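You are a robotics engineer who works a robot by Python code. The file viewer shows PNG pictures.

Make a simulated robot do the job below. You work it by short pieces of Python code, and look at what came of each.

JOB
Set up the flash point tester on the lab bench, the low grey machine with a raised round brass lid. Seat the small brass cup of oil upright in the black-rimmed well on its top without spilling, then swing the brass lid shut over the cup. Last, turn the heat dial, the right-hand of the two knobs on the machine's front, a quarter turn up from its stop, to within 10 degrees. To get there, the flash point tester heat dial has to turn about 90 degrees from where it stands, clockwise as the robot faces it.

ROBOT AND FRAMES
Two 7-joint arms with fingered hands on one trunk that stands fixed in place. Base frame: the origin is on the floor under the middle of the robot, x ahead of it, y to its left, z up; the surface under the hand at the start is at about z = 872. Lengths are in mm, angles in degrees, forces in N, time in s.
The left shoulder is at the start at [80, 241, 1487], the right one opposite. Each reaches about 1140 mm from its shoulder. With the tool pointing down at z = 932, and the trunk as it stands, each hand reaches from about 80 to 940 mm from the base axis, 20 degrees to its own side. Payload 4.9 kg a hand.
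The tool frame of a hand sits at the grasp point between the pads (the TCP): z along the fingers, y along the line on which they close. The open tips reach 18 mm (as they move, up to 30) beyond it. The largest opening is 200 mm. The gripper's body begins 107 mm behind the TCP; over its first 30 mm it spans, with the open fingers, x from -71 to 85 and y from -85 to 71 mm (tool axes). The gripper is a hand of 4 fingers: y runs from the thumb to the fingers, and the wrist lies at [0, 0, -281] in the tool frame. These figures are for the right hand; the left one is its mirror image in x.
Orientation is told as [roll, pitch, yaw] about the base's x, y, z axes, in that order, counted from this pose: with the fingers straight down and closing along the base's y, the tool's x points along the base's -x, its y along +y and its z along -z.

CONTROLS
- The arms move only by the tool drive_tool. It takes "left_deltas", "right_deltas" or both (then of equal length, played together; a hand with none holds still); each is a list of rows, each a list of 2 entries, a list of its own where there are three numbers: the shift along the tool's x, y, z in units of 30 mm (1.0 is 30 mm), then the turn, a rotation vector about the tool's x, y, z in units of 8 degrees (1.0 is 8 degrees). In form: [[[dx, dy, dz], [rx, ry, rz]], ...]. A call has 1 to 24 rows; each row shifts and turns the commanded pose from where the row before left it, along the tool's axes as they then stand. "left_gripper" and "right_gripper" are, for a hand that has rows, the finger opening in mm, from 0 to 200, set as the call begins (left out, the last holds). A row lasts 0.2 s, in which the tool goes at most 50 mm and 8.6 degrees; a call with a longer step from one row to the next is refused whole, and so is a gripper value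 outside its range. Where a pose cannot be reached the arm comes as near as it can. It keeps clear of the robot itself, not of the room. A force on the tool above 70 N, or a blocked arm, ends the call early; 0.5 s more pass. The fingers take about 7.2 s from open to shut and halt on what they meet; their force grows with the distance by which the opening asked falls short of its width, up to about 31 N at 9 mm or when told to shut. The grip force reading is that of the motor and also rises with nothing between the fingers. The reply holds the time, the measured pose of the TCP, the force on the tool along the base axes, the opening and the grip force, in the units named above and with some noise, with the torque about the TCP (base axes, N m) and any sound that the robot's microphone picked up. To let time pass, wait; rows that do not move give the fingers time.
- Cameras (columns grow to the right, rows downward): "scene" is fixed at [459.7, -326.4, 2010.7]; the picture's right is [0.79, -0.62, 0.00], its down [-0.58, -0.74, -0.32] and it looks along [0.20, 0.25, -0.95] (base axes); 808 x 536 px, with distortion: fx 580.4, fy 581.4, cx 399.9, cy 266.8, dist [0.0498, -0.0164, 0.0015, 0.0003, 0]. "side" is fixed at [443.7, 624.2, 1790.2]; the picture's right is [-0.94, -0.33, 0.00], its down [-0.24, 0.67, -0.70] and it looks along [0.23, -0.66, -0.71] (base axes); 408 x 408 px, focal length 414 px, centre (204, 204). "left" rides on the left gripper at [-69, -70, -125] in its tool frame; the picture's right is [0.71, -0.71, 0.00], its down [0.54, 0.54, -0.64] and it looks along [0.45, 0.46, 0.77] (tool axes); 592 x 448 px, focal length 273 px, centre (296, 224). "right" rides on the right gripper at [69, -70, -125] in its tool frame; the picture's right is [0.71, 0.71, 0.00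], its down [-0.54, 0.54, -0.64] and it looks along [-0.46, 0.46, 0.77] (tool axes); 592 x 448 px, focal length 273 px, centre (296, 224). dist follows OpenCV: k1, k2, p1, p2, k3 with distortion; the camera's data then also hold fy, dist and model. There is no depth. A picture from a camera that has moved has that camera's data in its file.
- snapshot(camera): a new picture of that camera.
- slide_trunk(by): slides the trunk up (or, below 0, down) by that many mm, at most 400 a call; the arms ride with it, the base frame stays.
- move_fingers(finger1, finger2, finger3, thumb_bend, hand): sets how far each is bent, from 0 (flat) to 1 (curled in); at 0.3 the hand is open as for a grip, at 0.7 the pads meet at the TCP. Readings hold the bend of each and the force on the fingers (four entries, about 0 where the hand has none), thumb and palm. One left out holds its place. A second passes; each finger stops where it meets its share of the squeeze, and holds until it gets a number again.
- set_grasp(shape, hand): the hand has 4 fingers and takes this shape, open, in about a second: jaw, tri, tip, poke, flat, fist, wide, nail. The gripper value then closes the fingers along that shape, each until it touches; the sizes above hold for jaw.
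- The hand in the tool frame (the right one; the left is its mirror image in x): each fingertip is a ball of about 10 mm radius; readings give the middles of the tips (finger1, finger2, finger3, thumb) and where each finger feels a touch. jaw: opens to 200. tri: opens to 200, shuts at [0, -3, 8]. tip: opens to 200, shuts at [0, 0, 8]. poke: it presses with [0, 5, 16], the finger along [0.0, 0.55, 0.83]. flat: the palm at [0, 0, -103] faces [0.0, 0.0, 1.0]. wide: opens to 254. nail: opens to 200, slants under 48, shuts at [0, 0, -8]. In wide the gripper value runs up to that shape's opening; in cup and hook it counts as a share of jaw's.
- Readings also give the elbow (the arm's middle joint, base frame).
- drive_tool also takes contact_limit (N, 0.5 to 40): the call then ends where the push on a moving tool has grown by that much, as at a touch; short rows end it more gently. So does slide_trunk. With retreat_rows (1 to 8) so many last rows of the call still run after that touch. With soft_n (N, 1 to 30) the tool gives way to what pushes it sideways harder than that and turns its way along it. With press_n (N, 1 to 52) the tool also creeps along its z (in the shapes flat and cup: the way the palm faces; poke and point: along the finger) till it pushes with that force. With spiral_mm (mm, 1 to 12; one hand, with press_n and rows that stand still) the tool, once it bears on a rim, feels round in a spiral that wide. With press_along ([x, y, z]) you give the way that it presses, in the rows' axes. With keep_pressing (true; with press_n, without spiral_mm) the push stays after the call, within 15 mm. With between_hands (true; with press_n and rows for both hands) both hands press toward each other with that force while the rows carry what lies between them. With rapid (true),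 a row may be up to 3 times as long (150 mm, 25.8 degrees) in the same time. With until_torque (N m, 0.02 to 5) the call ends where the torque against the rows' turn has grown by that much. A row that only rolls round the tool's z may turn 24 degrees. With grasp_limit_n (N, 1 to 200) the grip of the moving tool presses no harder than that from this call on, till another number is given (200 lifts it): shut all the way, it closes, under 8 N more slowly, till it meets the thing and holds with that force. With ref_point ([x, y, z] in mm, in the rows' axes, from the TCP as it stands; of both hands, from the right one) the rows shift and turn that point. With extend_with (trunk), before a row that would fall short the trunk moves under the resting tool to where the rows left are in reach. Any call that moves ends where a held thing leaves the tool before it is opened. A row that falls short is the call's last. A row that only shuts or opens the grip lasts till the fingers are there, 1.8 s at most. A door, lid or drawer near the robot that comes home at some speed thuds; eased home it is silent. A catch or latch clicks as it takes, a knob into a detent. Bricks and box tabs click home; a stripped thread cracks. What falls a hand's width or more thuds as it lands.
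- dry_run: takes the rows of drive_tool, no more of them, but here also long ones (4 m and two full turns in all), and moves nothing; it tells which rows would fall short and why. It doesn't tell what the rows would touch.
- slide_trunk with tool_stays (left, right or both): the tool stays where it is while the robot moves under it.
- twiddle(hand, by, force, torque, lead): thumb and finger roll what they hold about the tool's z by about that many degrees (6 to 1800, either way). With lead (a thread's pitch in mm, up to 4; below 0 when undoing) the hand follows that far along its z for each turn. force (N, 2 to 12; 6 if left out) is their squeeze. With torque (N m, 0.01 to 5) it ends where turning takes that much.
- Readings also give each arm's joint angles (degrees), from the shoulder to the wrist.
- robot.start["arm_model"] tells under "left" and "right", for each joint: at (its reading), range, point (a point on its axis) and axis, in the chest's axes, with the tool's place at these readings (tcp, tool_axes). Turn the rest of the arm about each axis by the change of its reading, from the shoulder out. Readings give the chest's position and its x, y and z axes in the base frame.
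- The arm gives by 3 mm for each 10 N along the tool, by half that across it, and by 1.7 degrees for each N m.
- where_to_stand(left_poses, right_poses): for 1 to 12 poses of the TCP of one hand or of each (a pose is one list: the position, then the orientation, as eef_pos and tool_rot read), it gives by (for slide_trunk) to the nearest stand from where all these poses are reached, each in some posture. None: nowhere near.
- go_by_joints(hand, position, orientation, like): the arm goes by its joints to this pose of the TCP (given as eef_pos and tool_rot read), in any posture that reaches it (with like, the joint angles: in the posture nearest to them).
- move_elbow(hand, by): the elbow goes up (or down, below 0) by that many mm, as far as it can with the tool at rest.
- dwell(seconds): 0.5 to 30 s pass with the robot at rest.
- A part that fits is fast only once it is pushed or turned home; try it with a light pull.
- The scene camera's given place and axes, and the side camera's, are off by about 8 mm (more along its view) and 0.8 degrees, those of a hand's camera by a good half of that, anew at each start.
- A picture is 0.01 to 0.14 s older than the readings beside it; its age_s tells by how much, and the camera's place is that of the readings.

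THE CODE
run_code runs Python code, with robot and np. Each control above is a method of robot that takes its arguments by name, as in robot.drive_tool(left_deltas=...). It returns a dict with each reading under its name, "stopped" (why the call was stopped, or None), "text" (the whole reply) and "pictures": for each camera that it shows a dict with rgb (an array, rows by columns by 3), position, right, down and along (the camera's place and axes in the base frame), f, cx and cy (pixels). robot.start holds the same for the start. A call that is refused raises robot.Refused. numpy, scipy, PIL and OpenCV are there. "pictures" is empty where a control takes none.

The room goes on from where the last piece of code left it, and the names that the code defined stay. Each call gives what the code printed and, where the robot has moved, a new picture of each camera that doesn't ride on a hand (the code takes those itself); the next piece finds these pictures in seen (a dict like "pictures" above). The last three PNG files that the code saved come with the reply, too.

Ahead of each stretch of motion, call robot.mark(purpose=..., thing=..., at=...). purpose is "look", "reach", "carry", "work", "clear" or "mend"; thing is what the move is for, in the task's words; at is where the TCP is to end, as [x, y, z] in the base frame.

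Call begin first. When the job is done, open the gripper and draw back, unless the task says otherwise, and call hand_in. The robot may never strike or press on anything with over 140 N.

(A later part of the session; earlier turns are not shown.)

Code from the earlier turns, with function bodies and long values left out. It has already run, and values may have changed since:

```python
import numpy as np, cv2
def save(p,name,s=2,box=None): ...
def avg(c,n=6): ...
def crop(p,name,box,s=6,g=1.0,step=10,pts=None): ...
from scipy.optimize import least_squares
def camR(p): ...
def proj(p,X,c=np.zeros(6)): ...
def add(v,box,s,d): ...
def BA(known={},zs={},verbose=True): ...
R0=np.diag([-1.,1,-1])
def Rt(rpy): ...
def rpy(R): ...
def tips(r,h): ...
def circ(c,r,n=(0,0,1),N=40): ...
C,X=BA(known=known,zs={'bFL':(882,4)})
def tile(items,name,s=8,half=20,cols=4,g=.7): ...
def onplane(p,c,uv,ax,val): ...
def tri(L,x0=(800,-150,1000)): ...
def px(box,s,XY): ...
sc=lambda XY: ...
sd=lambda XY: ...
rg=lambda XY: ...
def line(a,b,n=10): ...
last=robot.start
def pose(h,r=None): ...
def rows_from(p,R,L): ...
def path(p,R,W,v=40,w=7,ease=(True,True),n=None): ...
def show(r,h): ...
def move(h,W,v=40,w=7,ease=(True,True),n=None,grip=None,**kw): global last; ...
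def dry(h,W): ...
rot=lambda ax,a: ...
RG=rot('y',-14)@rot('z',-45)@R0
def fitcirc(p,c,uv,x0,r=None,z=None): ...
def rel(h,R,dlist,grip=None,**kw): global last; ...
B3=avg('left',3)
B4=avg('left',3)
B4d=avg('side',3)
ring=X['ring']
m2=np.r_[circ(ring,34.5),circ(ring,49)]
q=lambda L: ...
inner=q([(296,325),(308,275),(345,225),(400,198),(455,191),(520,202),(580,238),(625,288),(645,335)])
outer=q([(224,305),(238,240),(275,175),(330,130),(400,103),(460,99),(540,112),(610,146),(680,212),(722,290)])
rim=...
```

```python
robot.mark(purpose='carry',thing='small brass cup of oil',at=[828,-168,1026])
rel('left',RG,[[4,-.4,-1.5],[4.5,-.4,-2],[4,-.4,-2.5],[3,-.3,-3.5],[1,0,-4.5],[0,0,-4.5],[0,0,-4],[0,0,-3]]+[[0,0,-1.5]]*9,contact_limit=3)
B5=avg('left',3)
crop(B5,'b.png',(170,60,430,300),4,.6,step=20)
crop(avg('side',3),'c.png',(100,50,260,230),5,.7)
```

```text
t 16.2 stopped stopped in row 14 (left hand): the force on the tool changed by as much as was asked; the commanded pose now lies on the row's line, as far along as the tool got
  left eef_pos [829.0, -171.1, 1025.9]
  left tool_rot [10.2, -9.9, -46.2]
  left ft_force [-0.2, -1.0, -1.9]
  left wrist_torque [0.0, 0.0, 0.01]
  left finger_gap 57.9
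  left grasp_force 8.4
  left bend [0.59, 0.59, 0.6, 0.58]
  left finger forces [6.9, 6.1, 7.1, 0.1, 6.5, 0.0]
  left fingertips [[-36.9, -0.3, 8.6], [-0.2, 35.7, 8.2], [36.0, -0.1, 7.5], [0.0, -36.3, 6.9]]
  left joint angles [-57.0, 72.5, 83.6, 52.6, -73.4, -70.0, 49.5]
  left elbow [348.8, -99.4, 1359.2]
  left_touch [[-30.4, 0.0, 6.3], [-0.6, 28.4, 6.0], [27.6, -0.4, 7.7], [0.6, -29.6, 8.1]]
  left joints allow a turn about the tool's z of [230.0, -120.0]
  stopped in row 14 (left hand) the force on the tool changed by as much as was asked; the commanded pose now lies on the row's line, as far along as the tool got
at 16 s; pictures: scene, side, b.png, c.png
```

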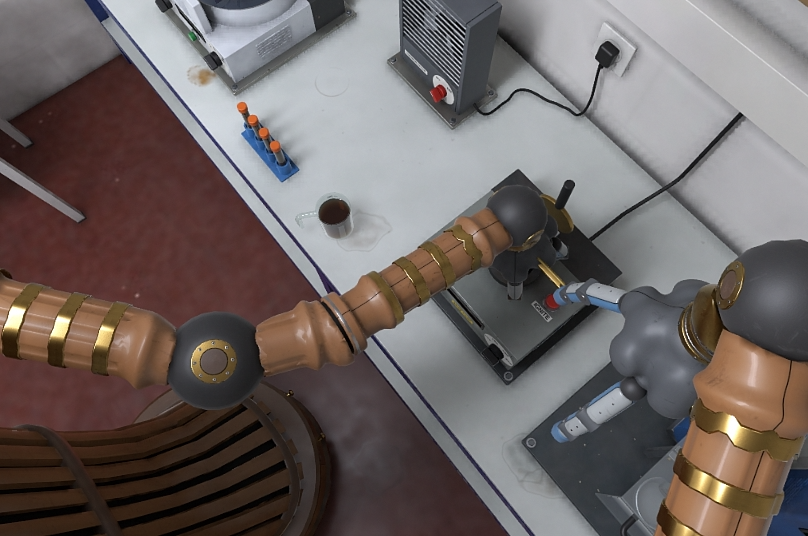

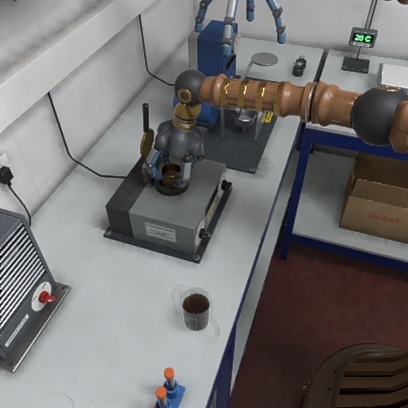

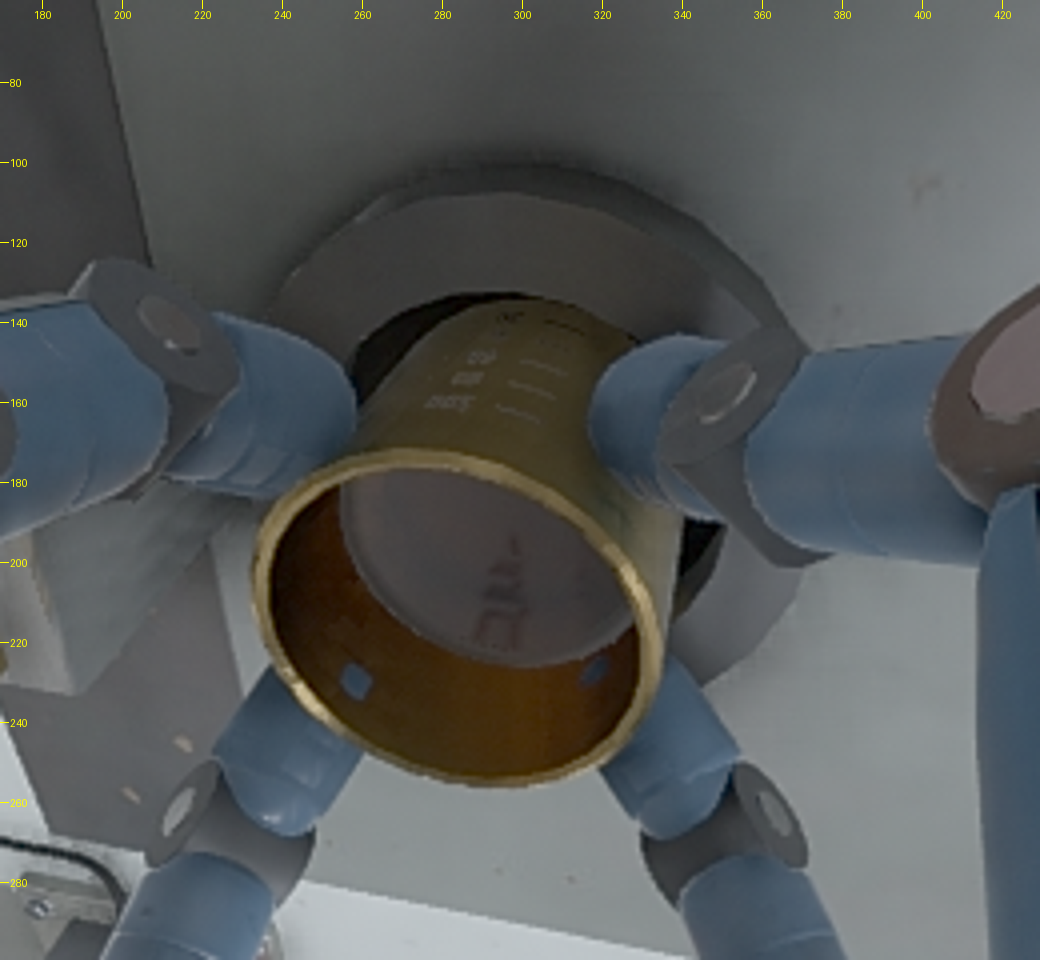

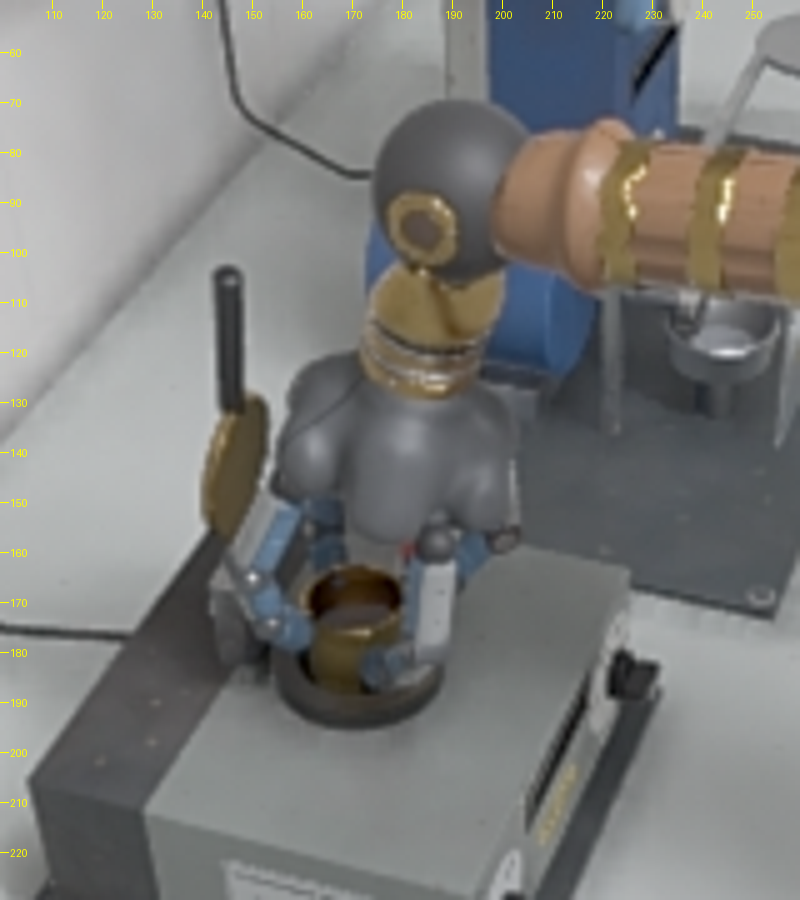

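```python
H=np.array([900.5,-170.5,1043.])
def lidpose(al,rad=172):
    th=25+(85.3-al)/85.3*42
    R=rot('y',-th)@rot('z',-45)@R0
    g=H+rad*np.array([-np.cos(np.radians(al)),0,np.sin(np.radians(al))])
    return g-8*R[:,2],R
W=[([826,-170.5,1070],RG),([828,-170.5,1190],lidpose(85.3)[1])]+[lidpose(a) for a in [85.3,70,55,40,25,10,0]]
r=dry('left',W)
print(lidpose(85.3)[0],lidpose(0)[0])
```

```text
every row is in reach
left fingertips at the last pose, as now bent (base frame): [[736.0, -196.0, 1070.0], [736.0, -144.0, 1069.0], [715.0, -144.0, 1023.0], [715.0, -195.0, 1022.0]]
[ 883.02563042 -170.5        1221.67209283] [ 721.13596117 -170.5        1046.12584903]
at 16 s; pictures: scene, side
```

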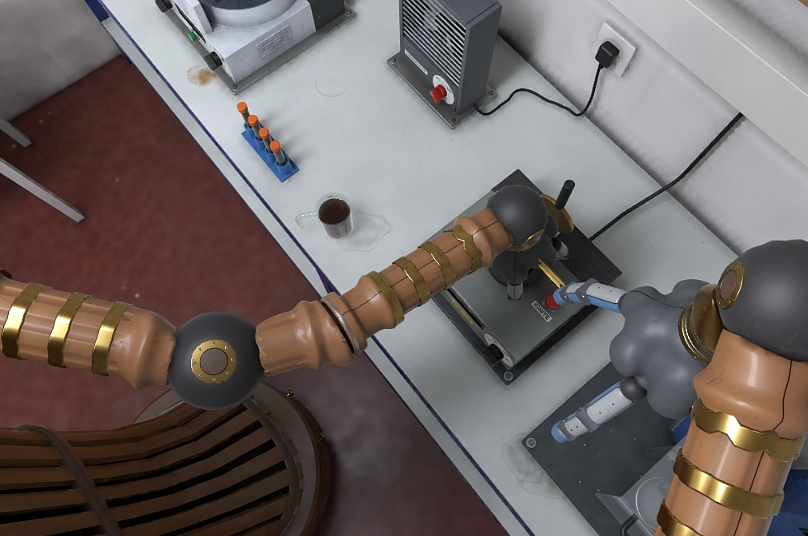

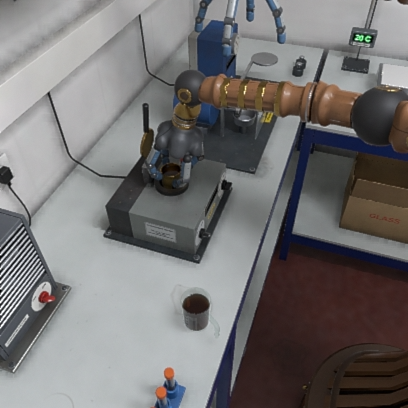

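```python
camL=dict(position=np.array([-69,-67.8,-125.]),right=np.array([.7071,-.7071,0]),down=np.array([.5417,.5417,-.6428]),along=np.array([.4545,.4545,.766]),f=273.1,cx=296,cy=224)
def joint(u1,u2,u3):
    def f(x):
        r,z,w=x
        return np.r_[proj(camL,[-r,-w,z],C['left'])[0]-(np.array(u1)/2-.5),proj(camL,[-w,r,z],C['left'])[0]-(np.array(u2)/2-.5),proj(camL,[r,-w,z],C['left'])[0]-(np.array(u3)/2-.5)]
    s=least_squares(f,[70,-20,10]);return s.x.round(1),s.fun.round(1)
print('200 PIP',joint((95,231),(330,692),(838,715)),'DIP',joint((166,101),(340,617),(824,617)))
print('100 PIP',joint((183,262),(336,686),(821,686)),'DIP',joint((339,220),(393,565),(767,565)))
print('57 PIP',joint((283,307),(363,657),(792,655)),'DIP',joint((427,282),(432,526),(733,528)))
for n,u,w in [('200',(1025,228),14),('100',(968,252),14),('57',(865,296),14)]: print('thumb PIP',n,onplane(camL,C['left'],np.array(u)/2-.5,0,-w).round(1))
def knob(y,z,ang,x0=710,d1=14,d2=34,Rr=16.5,L=16.5,t=5.5):
    pts=[circ([x0,y,z],38,(1,0,0),48),circ([x0-1,y,z],Rr,(1,0,0),24),circ([x0-d1,y,z],Rr,(1,0,0),24)]
    a=np.radians(ang);e=np.array([0,np.cos(a),np.sin(a)]);n=np.array([0,-np.sin(a),np.cos(a)])
    c=[np.array([0,y,z])+s1*L*e+s2*t*n for s1,s2 in [(1,1),(-1,1),(-1,-1),(1,-1)]]
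    for i in range(4):
        pts.append(line(c[i]+[x0-d2,0,0],c[(i+1)%4]+[x0-d2,0,0],6))
        if i<2: pts.append(line(c[i]+[x0-d1,0,0],c[i]+[x0-d2,0,0],6))
    return np.concatenate(pts)
A2={c:avg(c,8) for c in ['scene','side','right']}
tile([(A2[c],C[c],knob(-266,932,0),[695,-266,928]) for c in ['scene','side','right']]+[(A2[c],C[c],None,[695,-266,928]) for c in ['scene','side','right']],'b.png',s=11,half=22,cols=3,g=.5)
```

```text
200 PIP (array([ 96.3, -53.5,   6.9]), array([ 1.3, -2. ,  2.5,  8.4, -0.5, -3.9])) DIP (array([107.2, -20.4,   9.9]), array([ 0.6, -0.8,  2.8,  1.1,  1.6,  0.6]))
100 PIP (array([ 87.1, -51.9,   9.3]), array([ 1. , -1.5,  4.8,  1.9,  2.8,  1.2])) DIP (array([ 78.2, -13.3,   8.8]), array([ 0.5, -0.6,  3.6,  0.6,  2.9,  0.3]))
57 PIP (array([ 74.7, -47.5,   9.3]), array([ 1. , -1.4,  5.1,  1. ,  3.5,  1.5])) DIP (array([58.2, -9.8,  9. ]), array([ 1. , -1.2,  2.7,  1.5,  1.4,  0.3]))
thumb PIP 200 [-14.  -91.2 -57.7]
thumb PIP 100 [-14.  -85.7 -55.1]
thumb PIP 57 [-14.  -73.4 -49.6]
at 16 s; pictures: b.png
```

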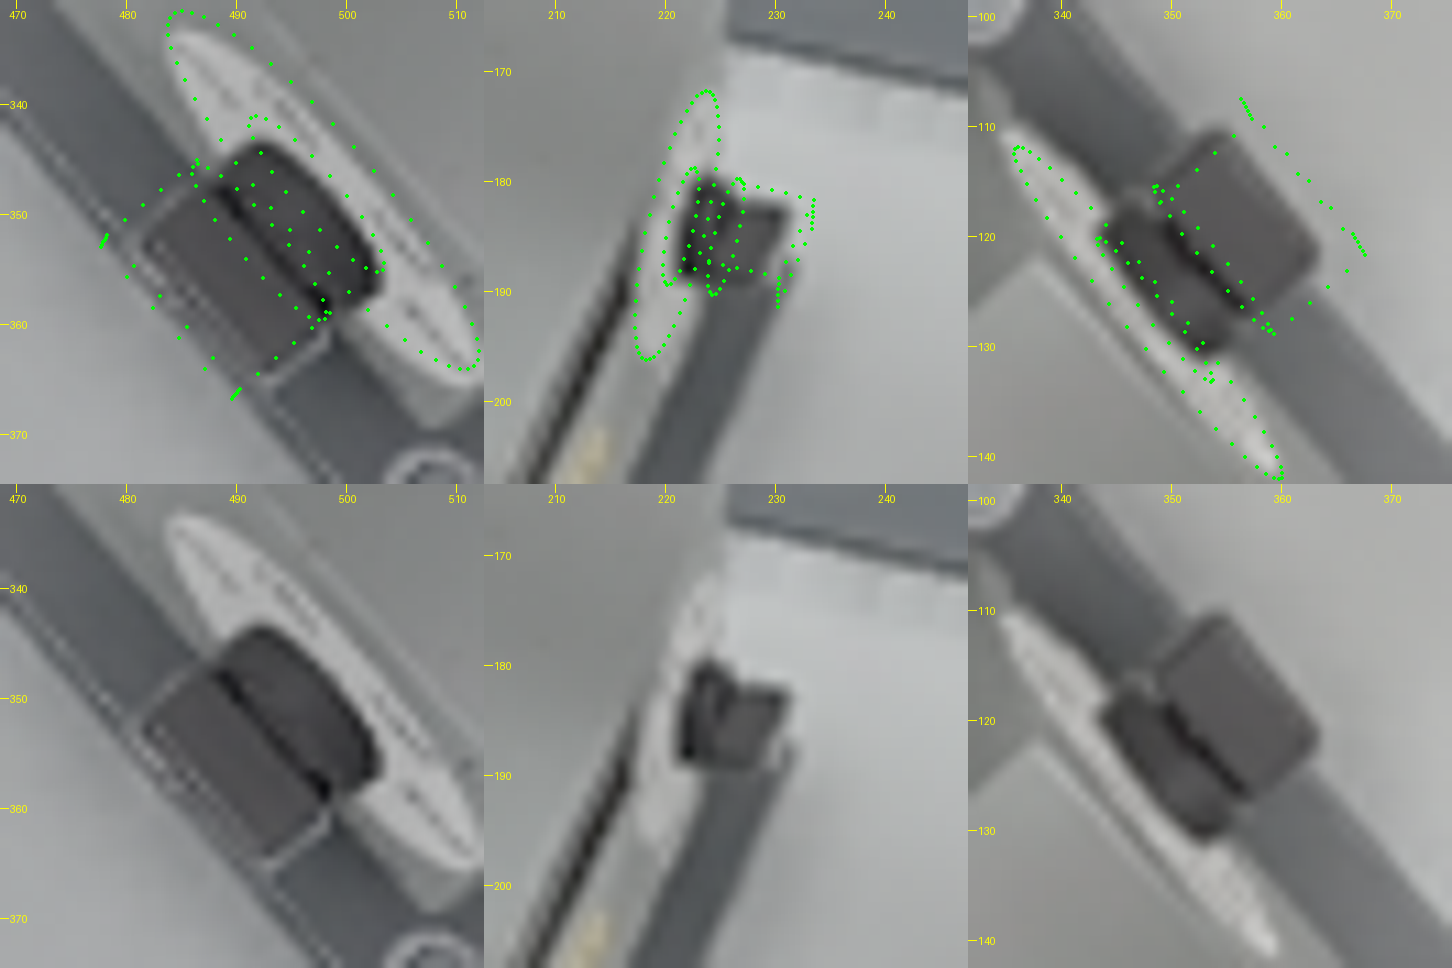

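```python
def lidpose(al,rad=172):
    th=25+(85.3-al)/85.3*42
    R=rot('y',-th)@rot('z',45)@R0
    g=H+rad*np.array([-np.cos(np.radians(al)),0,np.sin(np.radians(al))])
    return g-8*R[:,2],R
K=np.array([687,-269.5,928.])
def dialpose(a,phi=22,back=0,K_=None):
    # a: turn so far, clockwise as the robot faces it (= + about base x)
    Rm=rot('y',-(90-phi))@rot('z',0)@R0
    R=rot('x',a-45)@Rm
    return (K if K_ is None else K_)-(8+back)*R[:,2],R
for a in [0,45,90]:
    p,R=dialpose(a);print(a,p.round(),'cam',(R@[-69,-70,-125]).round(),'wrist',(R@[0,0,-281]).round(),'f1',(R@[-20,0,0]).round(),'thumb',(R@[0,-20,0]).round())
print('lid end cam',(lidpose(0)[1]@[-69,-70,-125]).round())
W=[([826,-170.5,1070],RG),([810,-170.5,1190],lidpose(85.3)[1])]+[lidpose(a) for a in [85.3,70,55,40,25,10,0]]+[lidpose(0,235),dialpose(0,back=45)]+[dialpose(a) for a in [0,25,50,75,100]]
r=dry('left',W)
```

```text
0 [ 680. -267.  930.] cam [-90.  29. 128.] wrist [-261.   74.   74.] f1 [ 7. 13. 13.] thumb [  0. -14.  14.]
45 [ 680. -270.  931.] cam [-90. -70. 111.] wrist [-261.    0.  105.] f1 [ 7.  0. 19.] thumb [  0. -20.   0.]
90 [ 680. -272.  930.] cam [ -90. -128.   29.] wrist [-261.  -74.   74.] f1 [  7. -13.  13.] thumb [  0. -14. -14.]
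lid end cam [-77.  -1. 139.]
left hand would fall short: row 10, 11 (row 10: the arm would meet the robot's body; short by 21.0 mm and 0.0 degrees; another posture of the arm reaches the last pose; with extend_with the robot looks for a place from which the rows are in reach)
left fingertips at the last pose, as now bent (base frame): [[698.0, -297.0, 950.0], [684.0, -248.0, 960.0], [670.0, -242.0, 912.0], [683.0, -290.0, 901.0]]
at 16 s; pictures: scene, side
```

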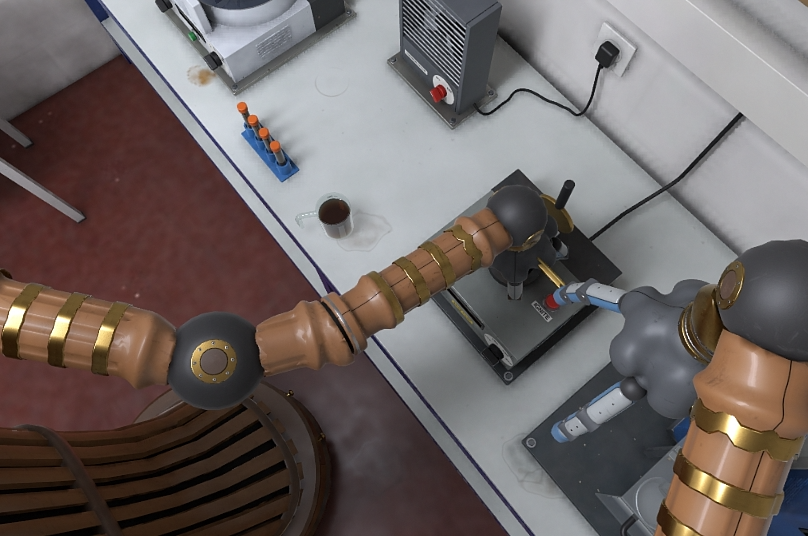

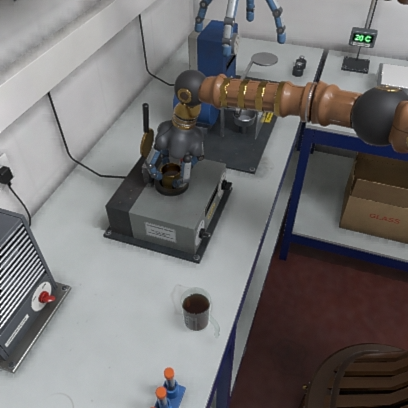

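```python
def dialpose(a,phi=22,back=0,K_=None,yaw=90):
    Rm=rot('y',-(90-phi))@rot('z',yaw)@R0
    R=rot('x',a-45)@Rm
    return (K if K_ is None else K_)-(8+back)*R[:,2],R
for yaw in [90,180]:
    for a in [0,90]:
        p,R=dialpose(a,yaw=yaw);print(yaw,a,'cam',(R@[69,-70,-125]).round())
    W=[([660,-350,1150],rot('y',-35)@rot('z',yaw*.6)@R0),dialpose(0,back=50,yaw=yaw)]+[dialpose(a,yaw=yaw) for a in [0,25,50,75,100]]+[dialpose(95,back=60,yaw=yaw)]
    r=dry('right',W)
for yw in [45,-45]:
    def lp(al,rad=172):
        p,R=lidpose(al,rad);return p,R@rot('z',45-yw)
    W=[([826,-170.5,1070],RG),([815,-170.5,1190],lp(85.3)[1])]+[lp(a) for a in [85.3,78,70,62,55,40,25,10,0,-3]]+[([705,-165,1100],lp(0)[1]),([690,100,1200],lp(30)[1])]
    r=dry('left',W)
```

```text
90 0 cam [-90.  30. 128.]
90 90 cam [ -90. -128.   30.]
every row is in reach
right fingertips at the last pose, as now bent (base frame): [[630.0, -356.0, 861.0], [589.0, -209.0, 879.0], [630.0, -216.0, 1027.0], [671.0, -364.0, 1010.0]]
180 0 cam [-90. 128.  29.]
180 90 cam [-90. -29. 128.]
right hand would fall short: row 2, 3 (row 2: joint 3, 7 at its end (1 is at the shoulder); short by 20.0 mm and 10.0 degrees; another posture of the arm reaches the last pose; with extend_with the robot looks for a place from which the rows are in reach)
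right fingertips at the last pose, as now bent (base frame): [[671.0, -363.0, 1009.0], [630.0, -356.0, 861.0], [589.0, -209.0, 879.0], [630.0, -215.0, 1028.0]]
every row is in reach
left fingertips at the last pose, as now bent (base frame): [[710.0, 127.0, 1219.0], [678.0, 126.0, 1178.0], [677.0, 75.0, 1178.0], [708.0, 75.0, 1219.0]]
every row is in reach
left fingertips at the last pose, as now bent (base frame): [[710.0, 75.0, 1219.0], [709.0, 126.0, 1218.0], [677.0, 126.0, 1178.0], [677.0, 75.0, 1178.0]]
at 16 s; pictures: scene, side
```

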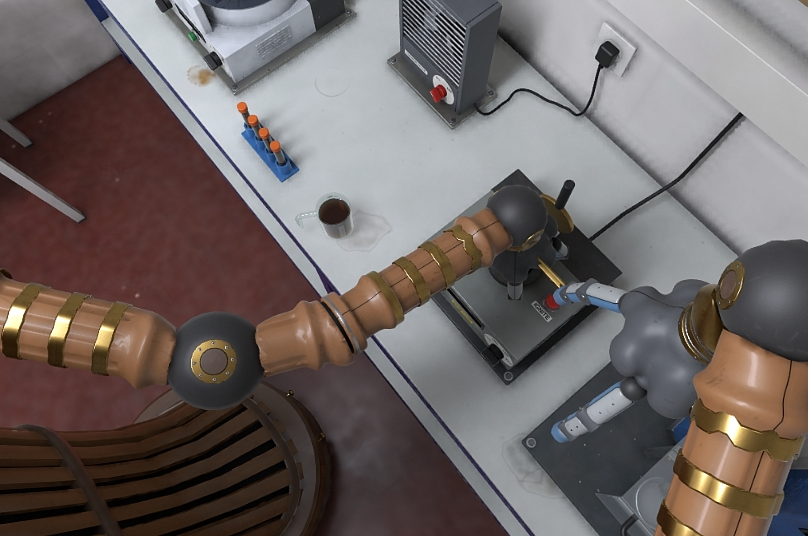

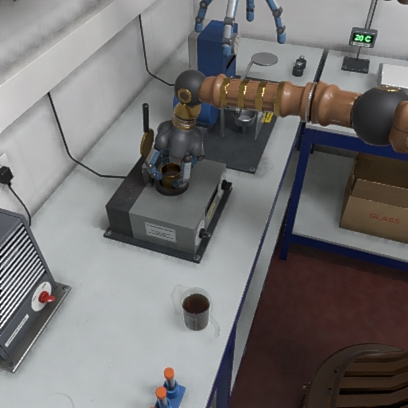

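```python
def lidpose(al,rad=172):
    th=27+(85.3-al)/85.3*38
    R=rot('y',-th)@rot('z',-45)@R0
    g=H+rad*np.array([-np.cos(np.radians(al)),0,np.sin(np.radians(al))])
    return g-8*R[:,2],R
robot.mark(purpose='clear',thing='small brass cup of oil',at=[826,-170,1075])
rel('left',RG,[[0,0,-0.6],[0,0,0],[0,0,0],[0,0,0],[0,0,0],[0,0,5],[-.5,0,12],[-1,0,16],[-1.5,0,17]],grip=76)
B6=avg('left',3)
crop(B6,'b.png',(170,40,430,280),4,.6,step=20)
if last['stopped'] is None and last['left_finger_gap']>70:
    robot.mark(purpose='reach',thing='brass lid',at=lidpose(85.3)[0].round(1).tolist())
    R1=lidpose(85.3)[1]
    move('left',[([826,-170.5,1170],rot('y',-23)@rot('z',-45)@R0),([838,-170.5,1212],R1),([866,-170.5,1224],R1)],v=30,grip=62)
    B7=avg('left',3)
    ht=H+192*np.array([-np.cos(np.radians(85.3)),0,np.sin(np.radians(85.3))])
    crop(B7,'a.png',(0,0,592,448),2,.6,step=40,pts=proj(B7,circ(ht,7,N=16),C['left']))
    B7d=avg('side',3);crop(B7d,'c.png',(100,30,260,230),5,.7)
```

```text
t 19.3 stopped None
  left eef_pos [823.0, -171.0, 1077.3]
  left tool_rot [10.3, -9.8, -46.2]
  left ft_force [1.0, -0.7, -0.5]
  left wrist_torque [0.0, 0.03, 0.02]
  left finger_gap 75.8
  left grasp_force 0.0
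  left bend [0.55, 0.55, 0.55, 0.55]
  left finger forces [0.0, 0.1, 0.0, 0.0, 0.1, 0.0]
  left fingertips [[-47.4, -0.1, 7.7], [-0.3, 47.9, 8.4], [47.0, 0.3, 7.9], [0.0, -47.7, 9.2]]
  left joint angles [-59.3, 74.8, 81.8, 57.8, -73.3, -74.2, 47.1]
  left elbow [337.2, -110.2, 1373.3]
  left joints allow a turn about the tool's z of [230.0, -120.0]
t 21.4 stopped None
  left eef_pos [865.5, -169.3, 1224.6]
  left tool_rot [19.8, -18.7, -48.4]
  left ft_force [-0.3, 1.1, -0.3]
  left wrist_torque [-0.04, 0.02, 0.0]
  left finger_gap 61.5
  left grasp_force 0.0
  left bend [0.58, 0.58, 0.58, 0.58]
  left finger forces [0.0, 0.0, 0.0, 0.1, 0.0, 0.1]
  left fingertips [[-40.6, 0.5, 8.2], [-0.8, 41.2, 7.1], [41.0, -0.2, 7.2], [0.0, -41.2, 7.3]]
  left joint angles [-62.3, 80.8, 75.8, 65.8, -74.9, -71.8, 43.7]
  left elbow [321.0, -133.6, 1427.2]
  left joints allow a turn about the tool's z of [220.0, -120.0]
at 21 s; pictures: scene, side, b.png, a.png, c.png
```

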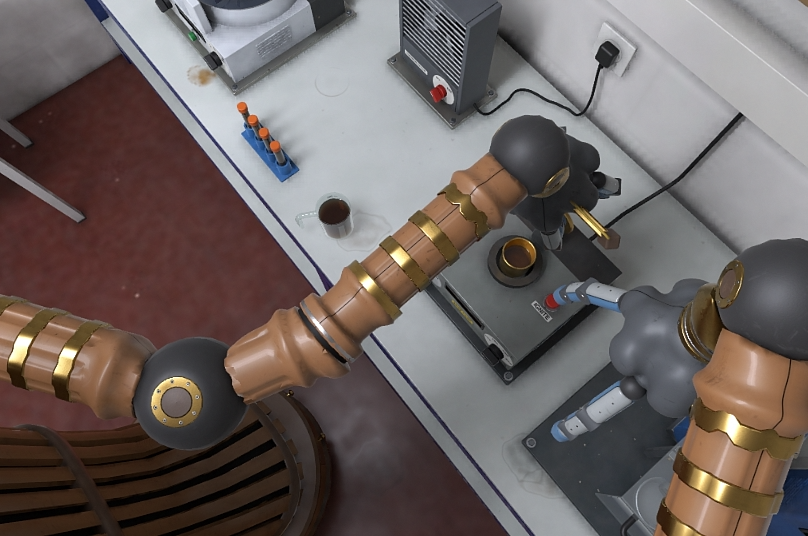

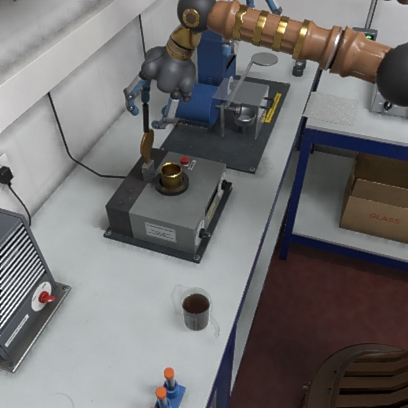

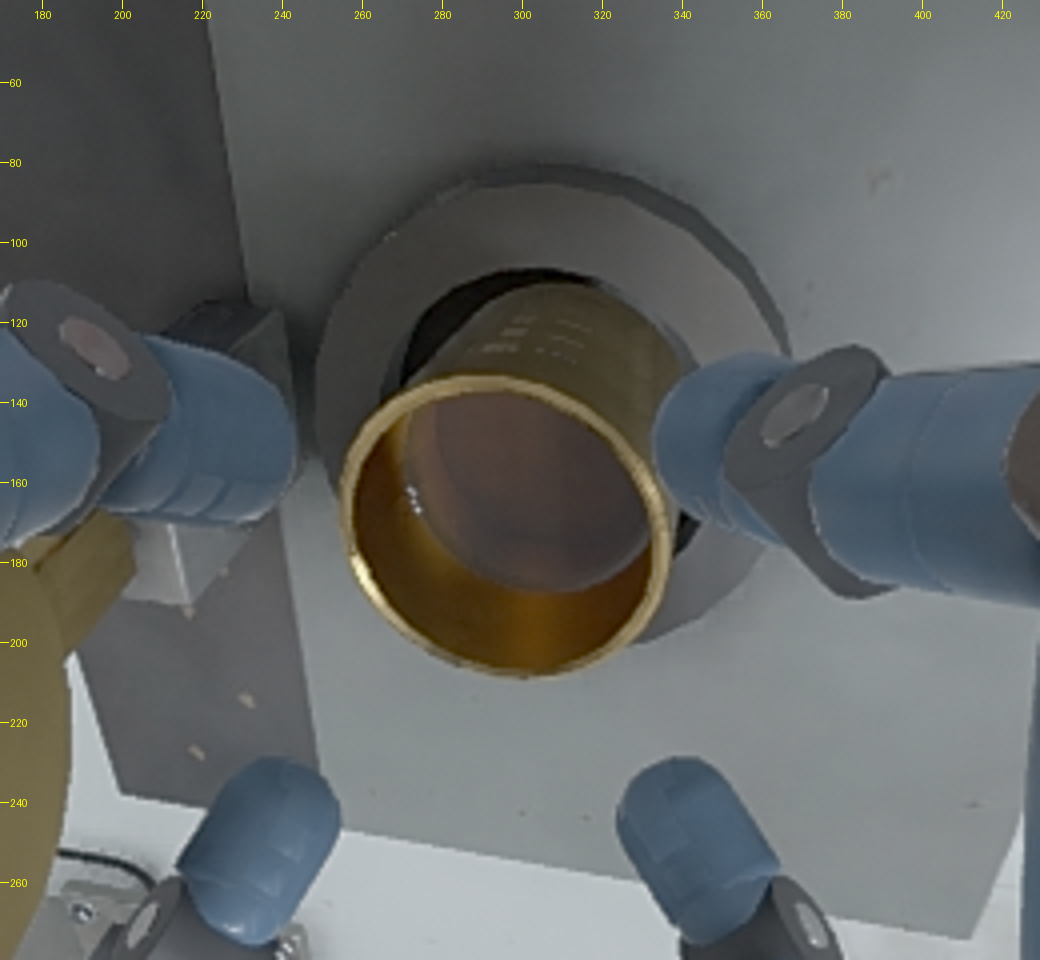

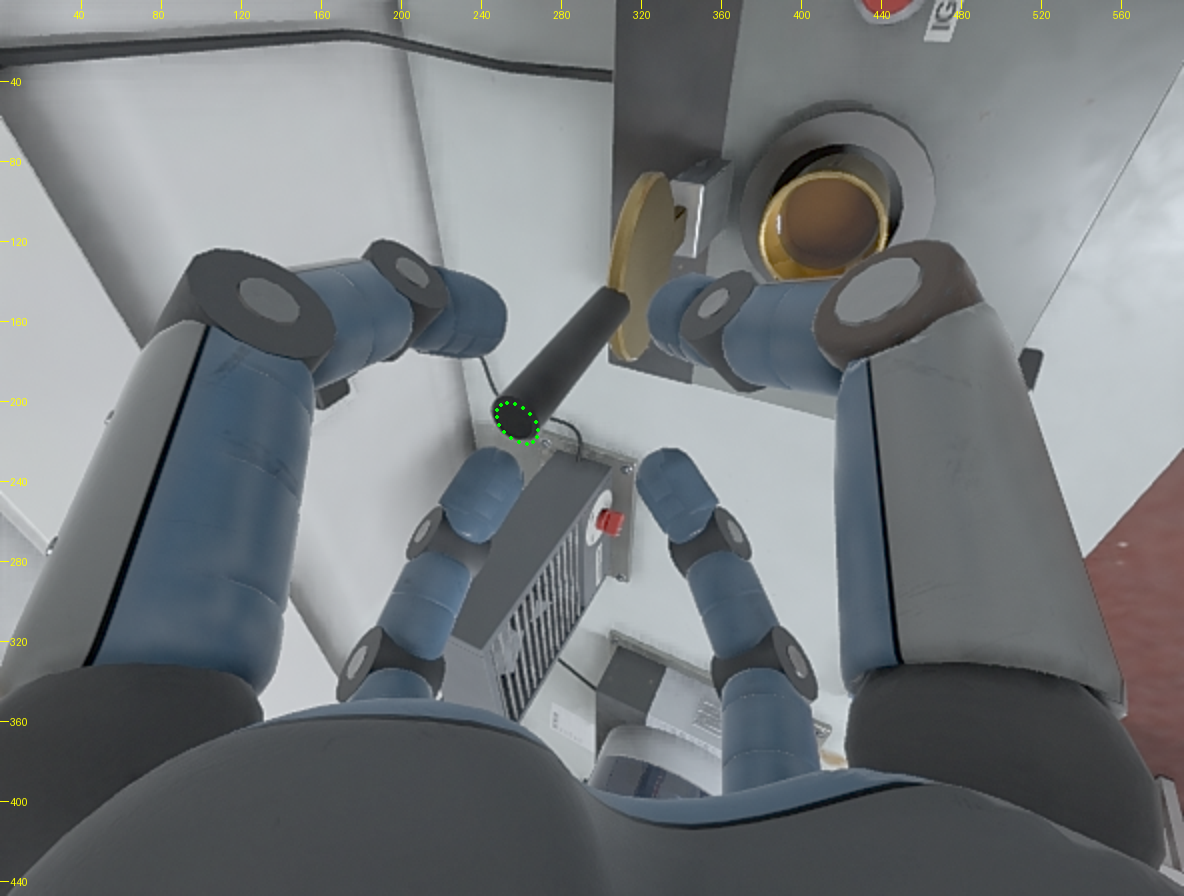

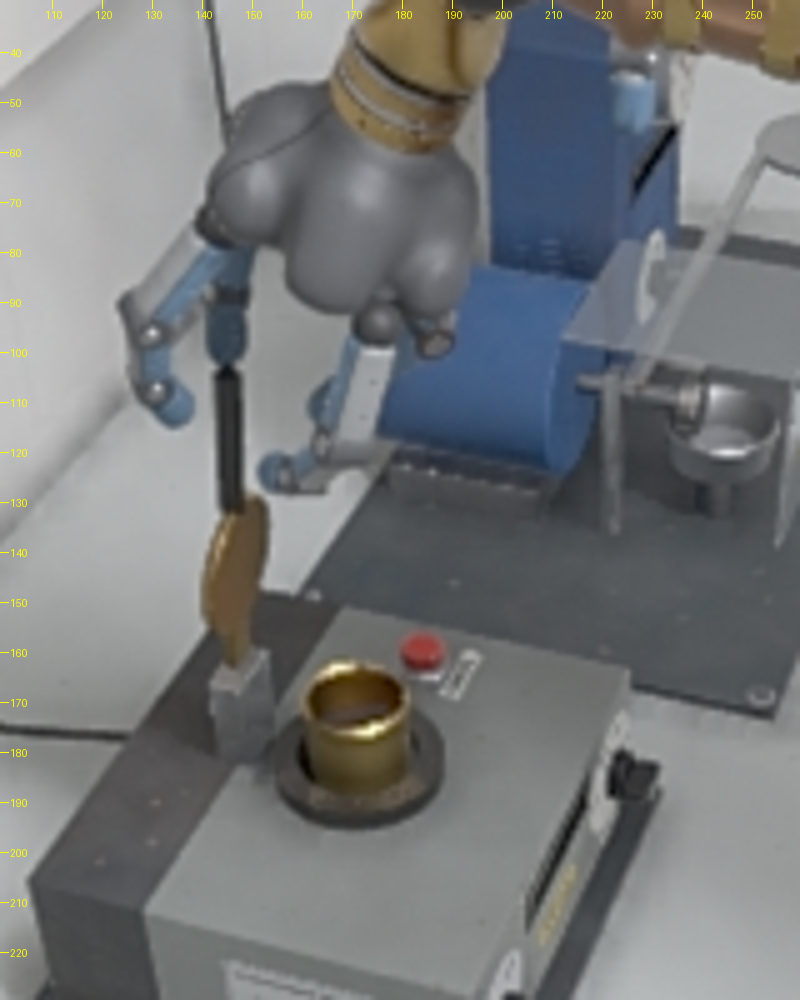

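```python
p1,R1=lidpose(85.3)
d=p1-np.array([865.8,-170,1224.3])
rel('left',R1,[d*.3,d*.4,d*.3]+[[0,0,0]]*9,grip=8,grasp_limit_n=8)
B8=avg('left',3);crop(B8,'a.png',(150,40,480,330),3,.6,step=40)
```

```text
t 23.9 stopped None
  left eef_pos [882.3, -168.9, 1221.3]
  left tool_rot [19.8, -18.6, -48.4]
  left ft_force [-1.3, -0.4, 0.4]
  left wrist_torque [-0.03, 0.03, 0.0]
  left finger_gap 17.7
  left grasp_force 6.0
  left bend [0.68, 0.69, 0.68, 0.66]
  left finger forces [3.3, 3.1, 4.4, 0.1, 4.7, 0.0]
  left fingertips [[-16.1, 0.9, 5.7], [-0.1, 14.9, 6.3], [17.4, 0.2, 6.9], [0.2, -17.0, 8.3]]
  left joint angles [-59.5, 81.0, 75.3, 61.3, -74.9, -71.2, 45.5]
  left elbow [337.3, -121.4, 1425.3]
  left_mean force [-1.09, -0.2, -0.24]
  left_touch [[-8.0, 0.2, 4.1], [-1.1, 7.7, 4.2], [9.2, 0.1, 8.7], [-0.6, -10.0, 9.4]]
  right_mean force [-0.21, -0.04, 0.18]
  left joints allow a turn about the tool's z of [220.0, -120.0]
at 24 s; pictures: scene, side, a.png
```

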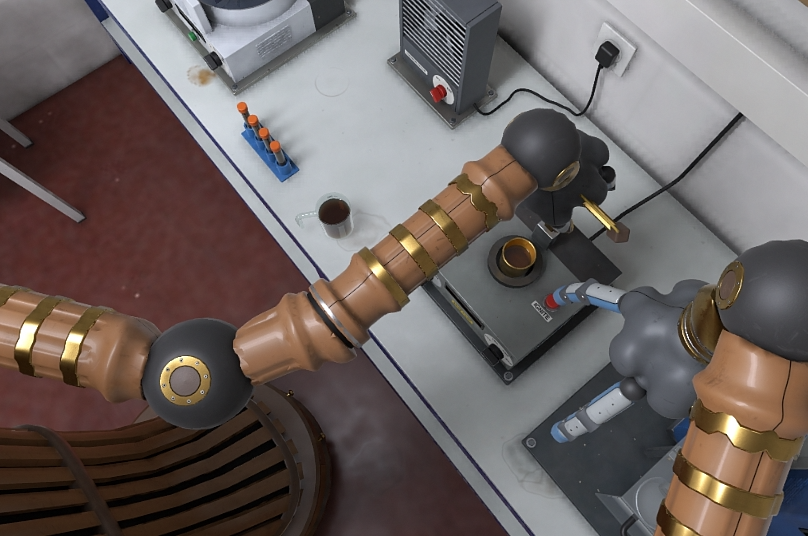

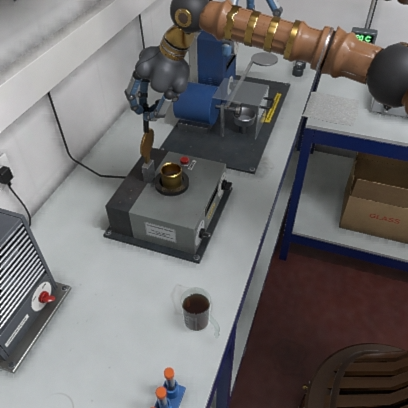

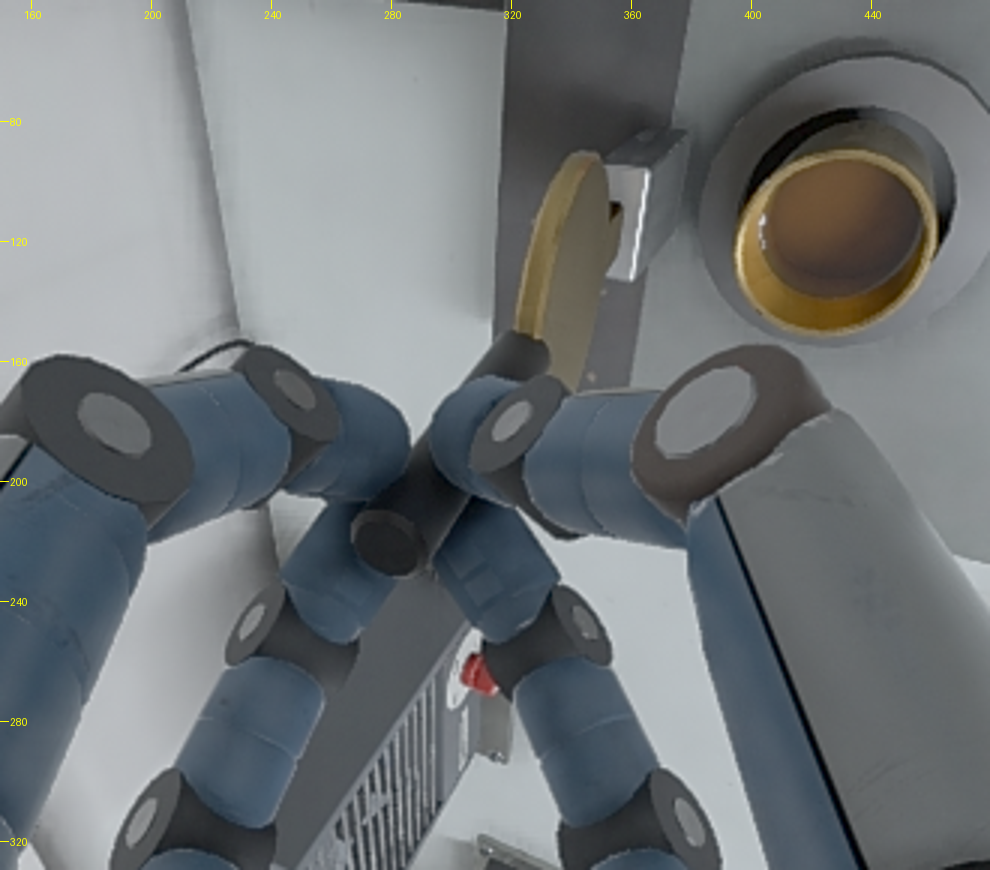

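```python
robot.mark(purpose='work',thing='brass lid',at=lidpose(0)[0].round(1).tolist())
w=np.array([.3,.6,.85]+[1]*13+[.85,.6,.4]);al=85.3-np.cumsum(w)/w.sum()*(85.3-7)
last=robot.drive_tool(left_deltas=rows_from(*lidpose(85.3),[lidpose(a) for a in al]));show(last,'left')
def lidmodel(al,Hh=np.array([898,-169.3,1042.])):
    e=np.array([-np.cos(np.radians(al)),0,np.sin(np.radians(al))]);n=np.array([e[2],0,-e[0]])
    return np.r_[circ(Hh+70*e+3*n,40,n),line(Hh+112*e,Hh+192*e,9)]
B9=avg('left',3);crop(B9,'a.png',(0,0,592,448),2,.6,step=40)
B9d=avg('side',3);crop(B9d,'c.png',(130,120,260,230),8,.7,pts=proj(B9d,lidmodel(7),C['side']))
```

```text
t 28.2 stopped None
  left eef_pos [722.8, -168.4, 1067.2]
  left tool_rot [53.2, -38.9, -65.0]
  left ft_force [0.3, -0.7, 0.0]
  left wrist_torque [0.02, -0.11, -0.04]
  left finger_gap 17.5
  left grasp_force 5.7
  left bend [0.69, 0.69, 0.67, 0.66]
  left finger forces [4.3, 3.2, 3.5, 0.0, 3.2, 0.0]
  left fingertips [[-14.5, -0.4, 5.6], [0.0, 14.9, 5.5], [17.0, -1.0, 7.3], [-0.5, -18.2, 8.1]]
  left joint angles [-100.3, 48.6, 89.6, 97.2, -56.8, -33.0, 54.4]
  left elbow [63.0, -96.1, 1190.4]
  left_touch [[-6.8, 0.4, 8.3], [-0.5, 7.0, 8.1], [8.8, -0.7, 6.6], [-0.4, -10.1, 5.9]]
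  left joints allow a turn about the tool's z of [260.0, -120.0]
at 28 s; pictures: scene, side, a.png, c.png
```

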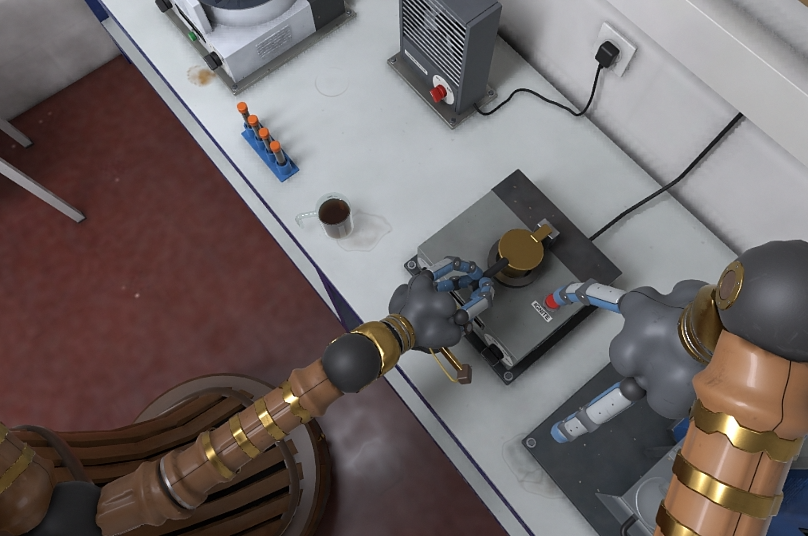

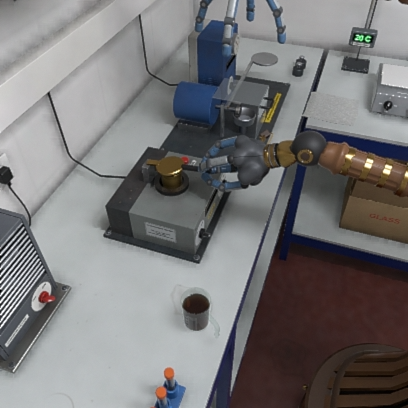

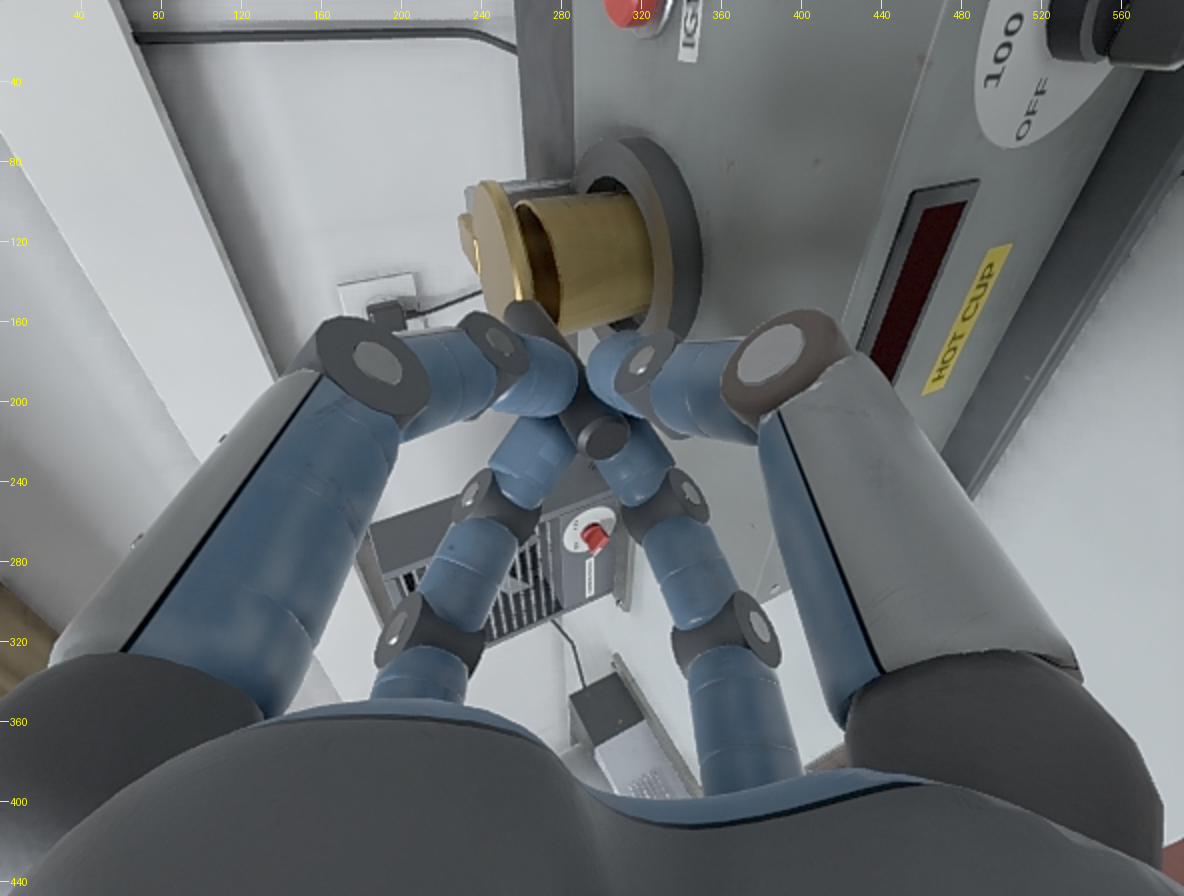

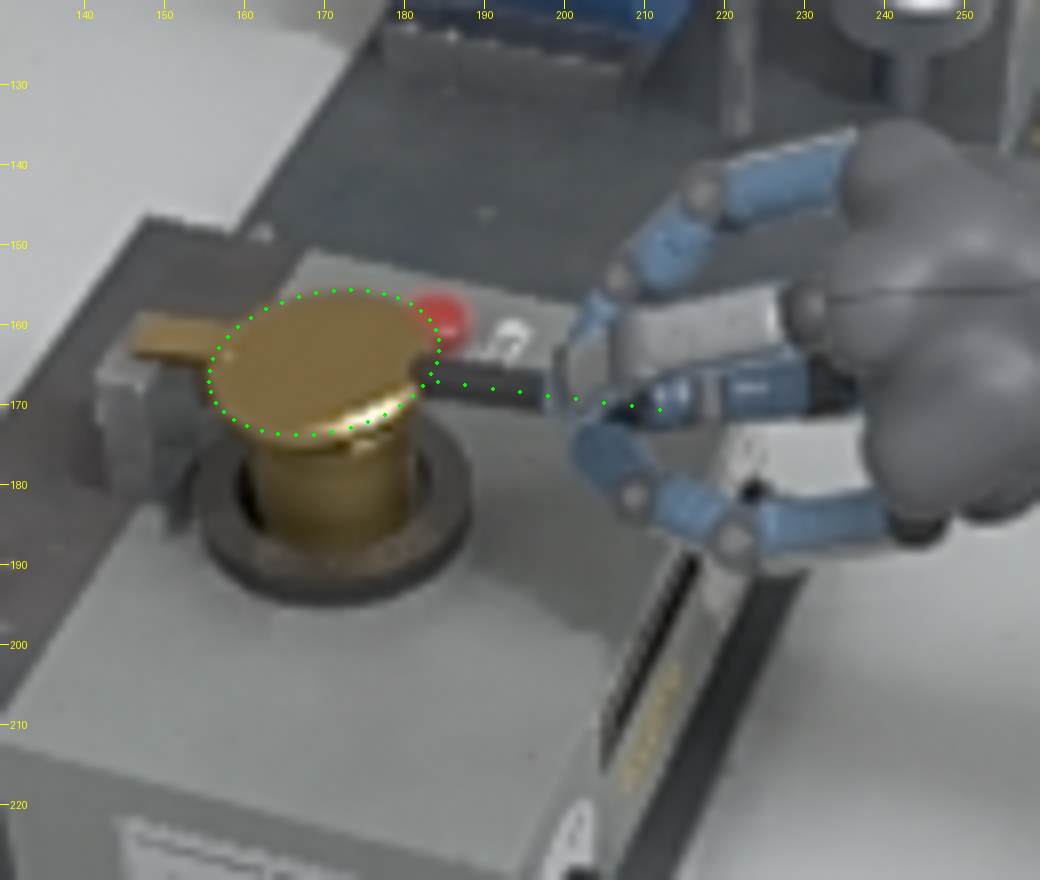

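```python
p7,R7=lidpose(7)
al=[5.6,4.2,3,2,1.3,.6,0,-.6,-1.2,-1.8,-2.4]
last=robot.drive_tool(left_deltas=rows_from(p7,R7,[(lidpose(a)[0]+8*lidpose(a)[1][:,2]-8*R7[:,2],R7) for a in al]),contact_limit=4);show(last,'left')
B10=avg('left',3);crop(B10,'a.png',(0,0,592,448),2,.6,step=40)
B9d=avg('side',3);crop(B9d,'c.png',(130,120,260,230),8,.7,pts=proj(B9d,lidmodel(0),C['side']))
```

```text
t 30.5 stopped stopped in row 9 (left hand): the force on the tool changed by as much as was asked; the commanded pose now lies on the row's line, as far along as the tool got
  left eef_pos [720.7, -169.6, 1047.8]
  left tool_rot [53.5, -39.0, -65.2]
  left ft_force [1.8, 0.0, 1.5]
  left wrist_torque [0.0, -0.1, 0.0]
  left finger_gap 18.7
  left grasp_force 7.7
  left bend [0.69, 0.7, 0.68, 0.66]
  left finger forces [7.2, 5.2, 6.2, 0.0, 5.1, 0.0]
  left fingertips [[-14.5, -0.4, 5.6], [-0.3, 14.9, 5.4], [16.6, -1.7, 6.2], [0.4, -17.2, 7.4]]
  left joint angles [-100.6, 48.4, 91.4, 95.5, -57.7, -30.3, 55.8]
  left elbow [60.0, -95.0, 1189.5]
  left_touch [[-7.5, 0.4, 7.8], [-0.9, 6.5, 7.5], [9.8, -1.7, 4.6], [-0.2, -9.2, 5.4]]
  left joints allow a turn about the tool's z of [260.0, -140.0]
  stopped in row 9 (left hand) the force on the tool changed by as much as was asked; the commanded pose now lies on the row's line, as far along as the tool got
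at 30 s; pictures: scene, side, a.png, c.png
```

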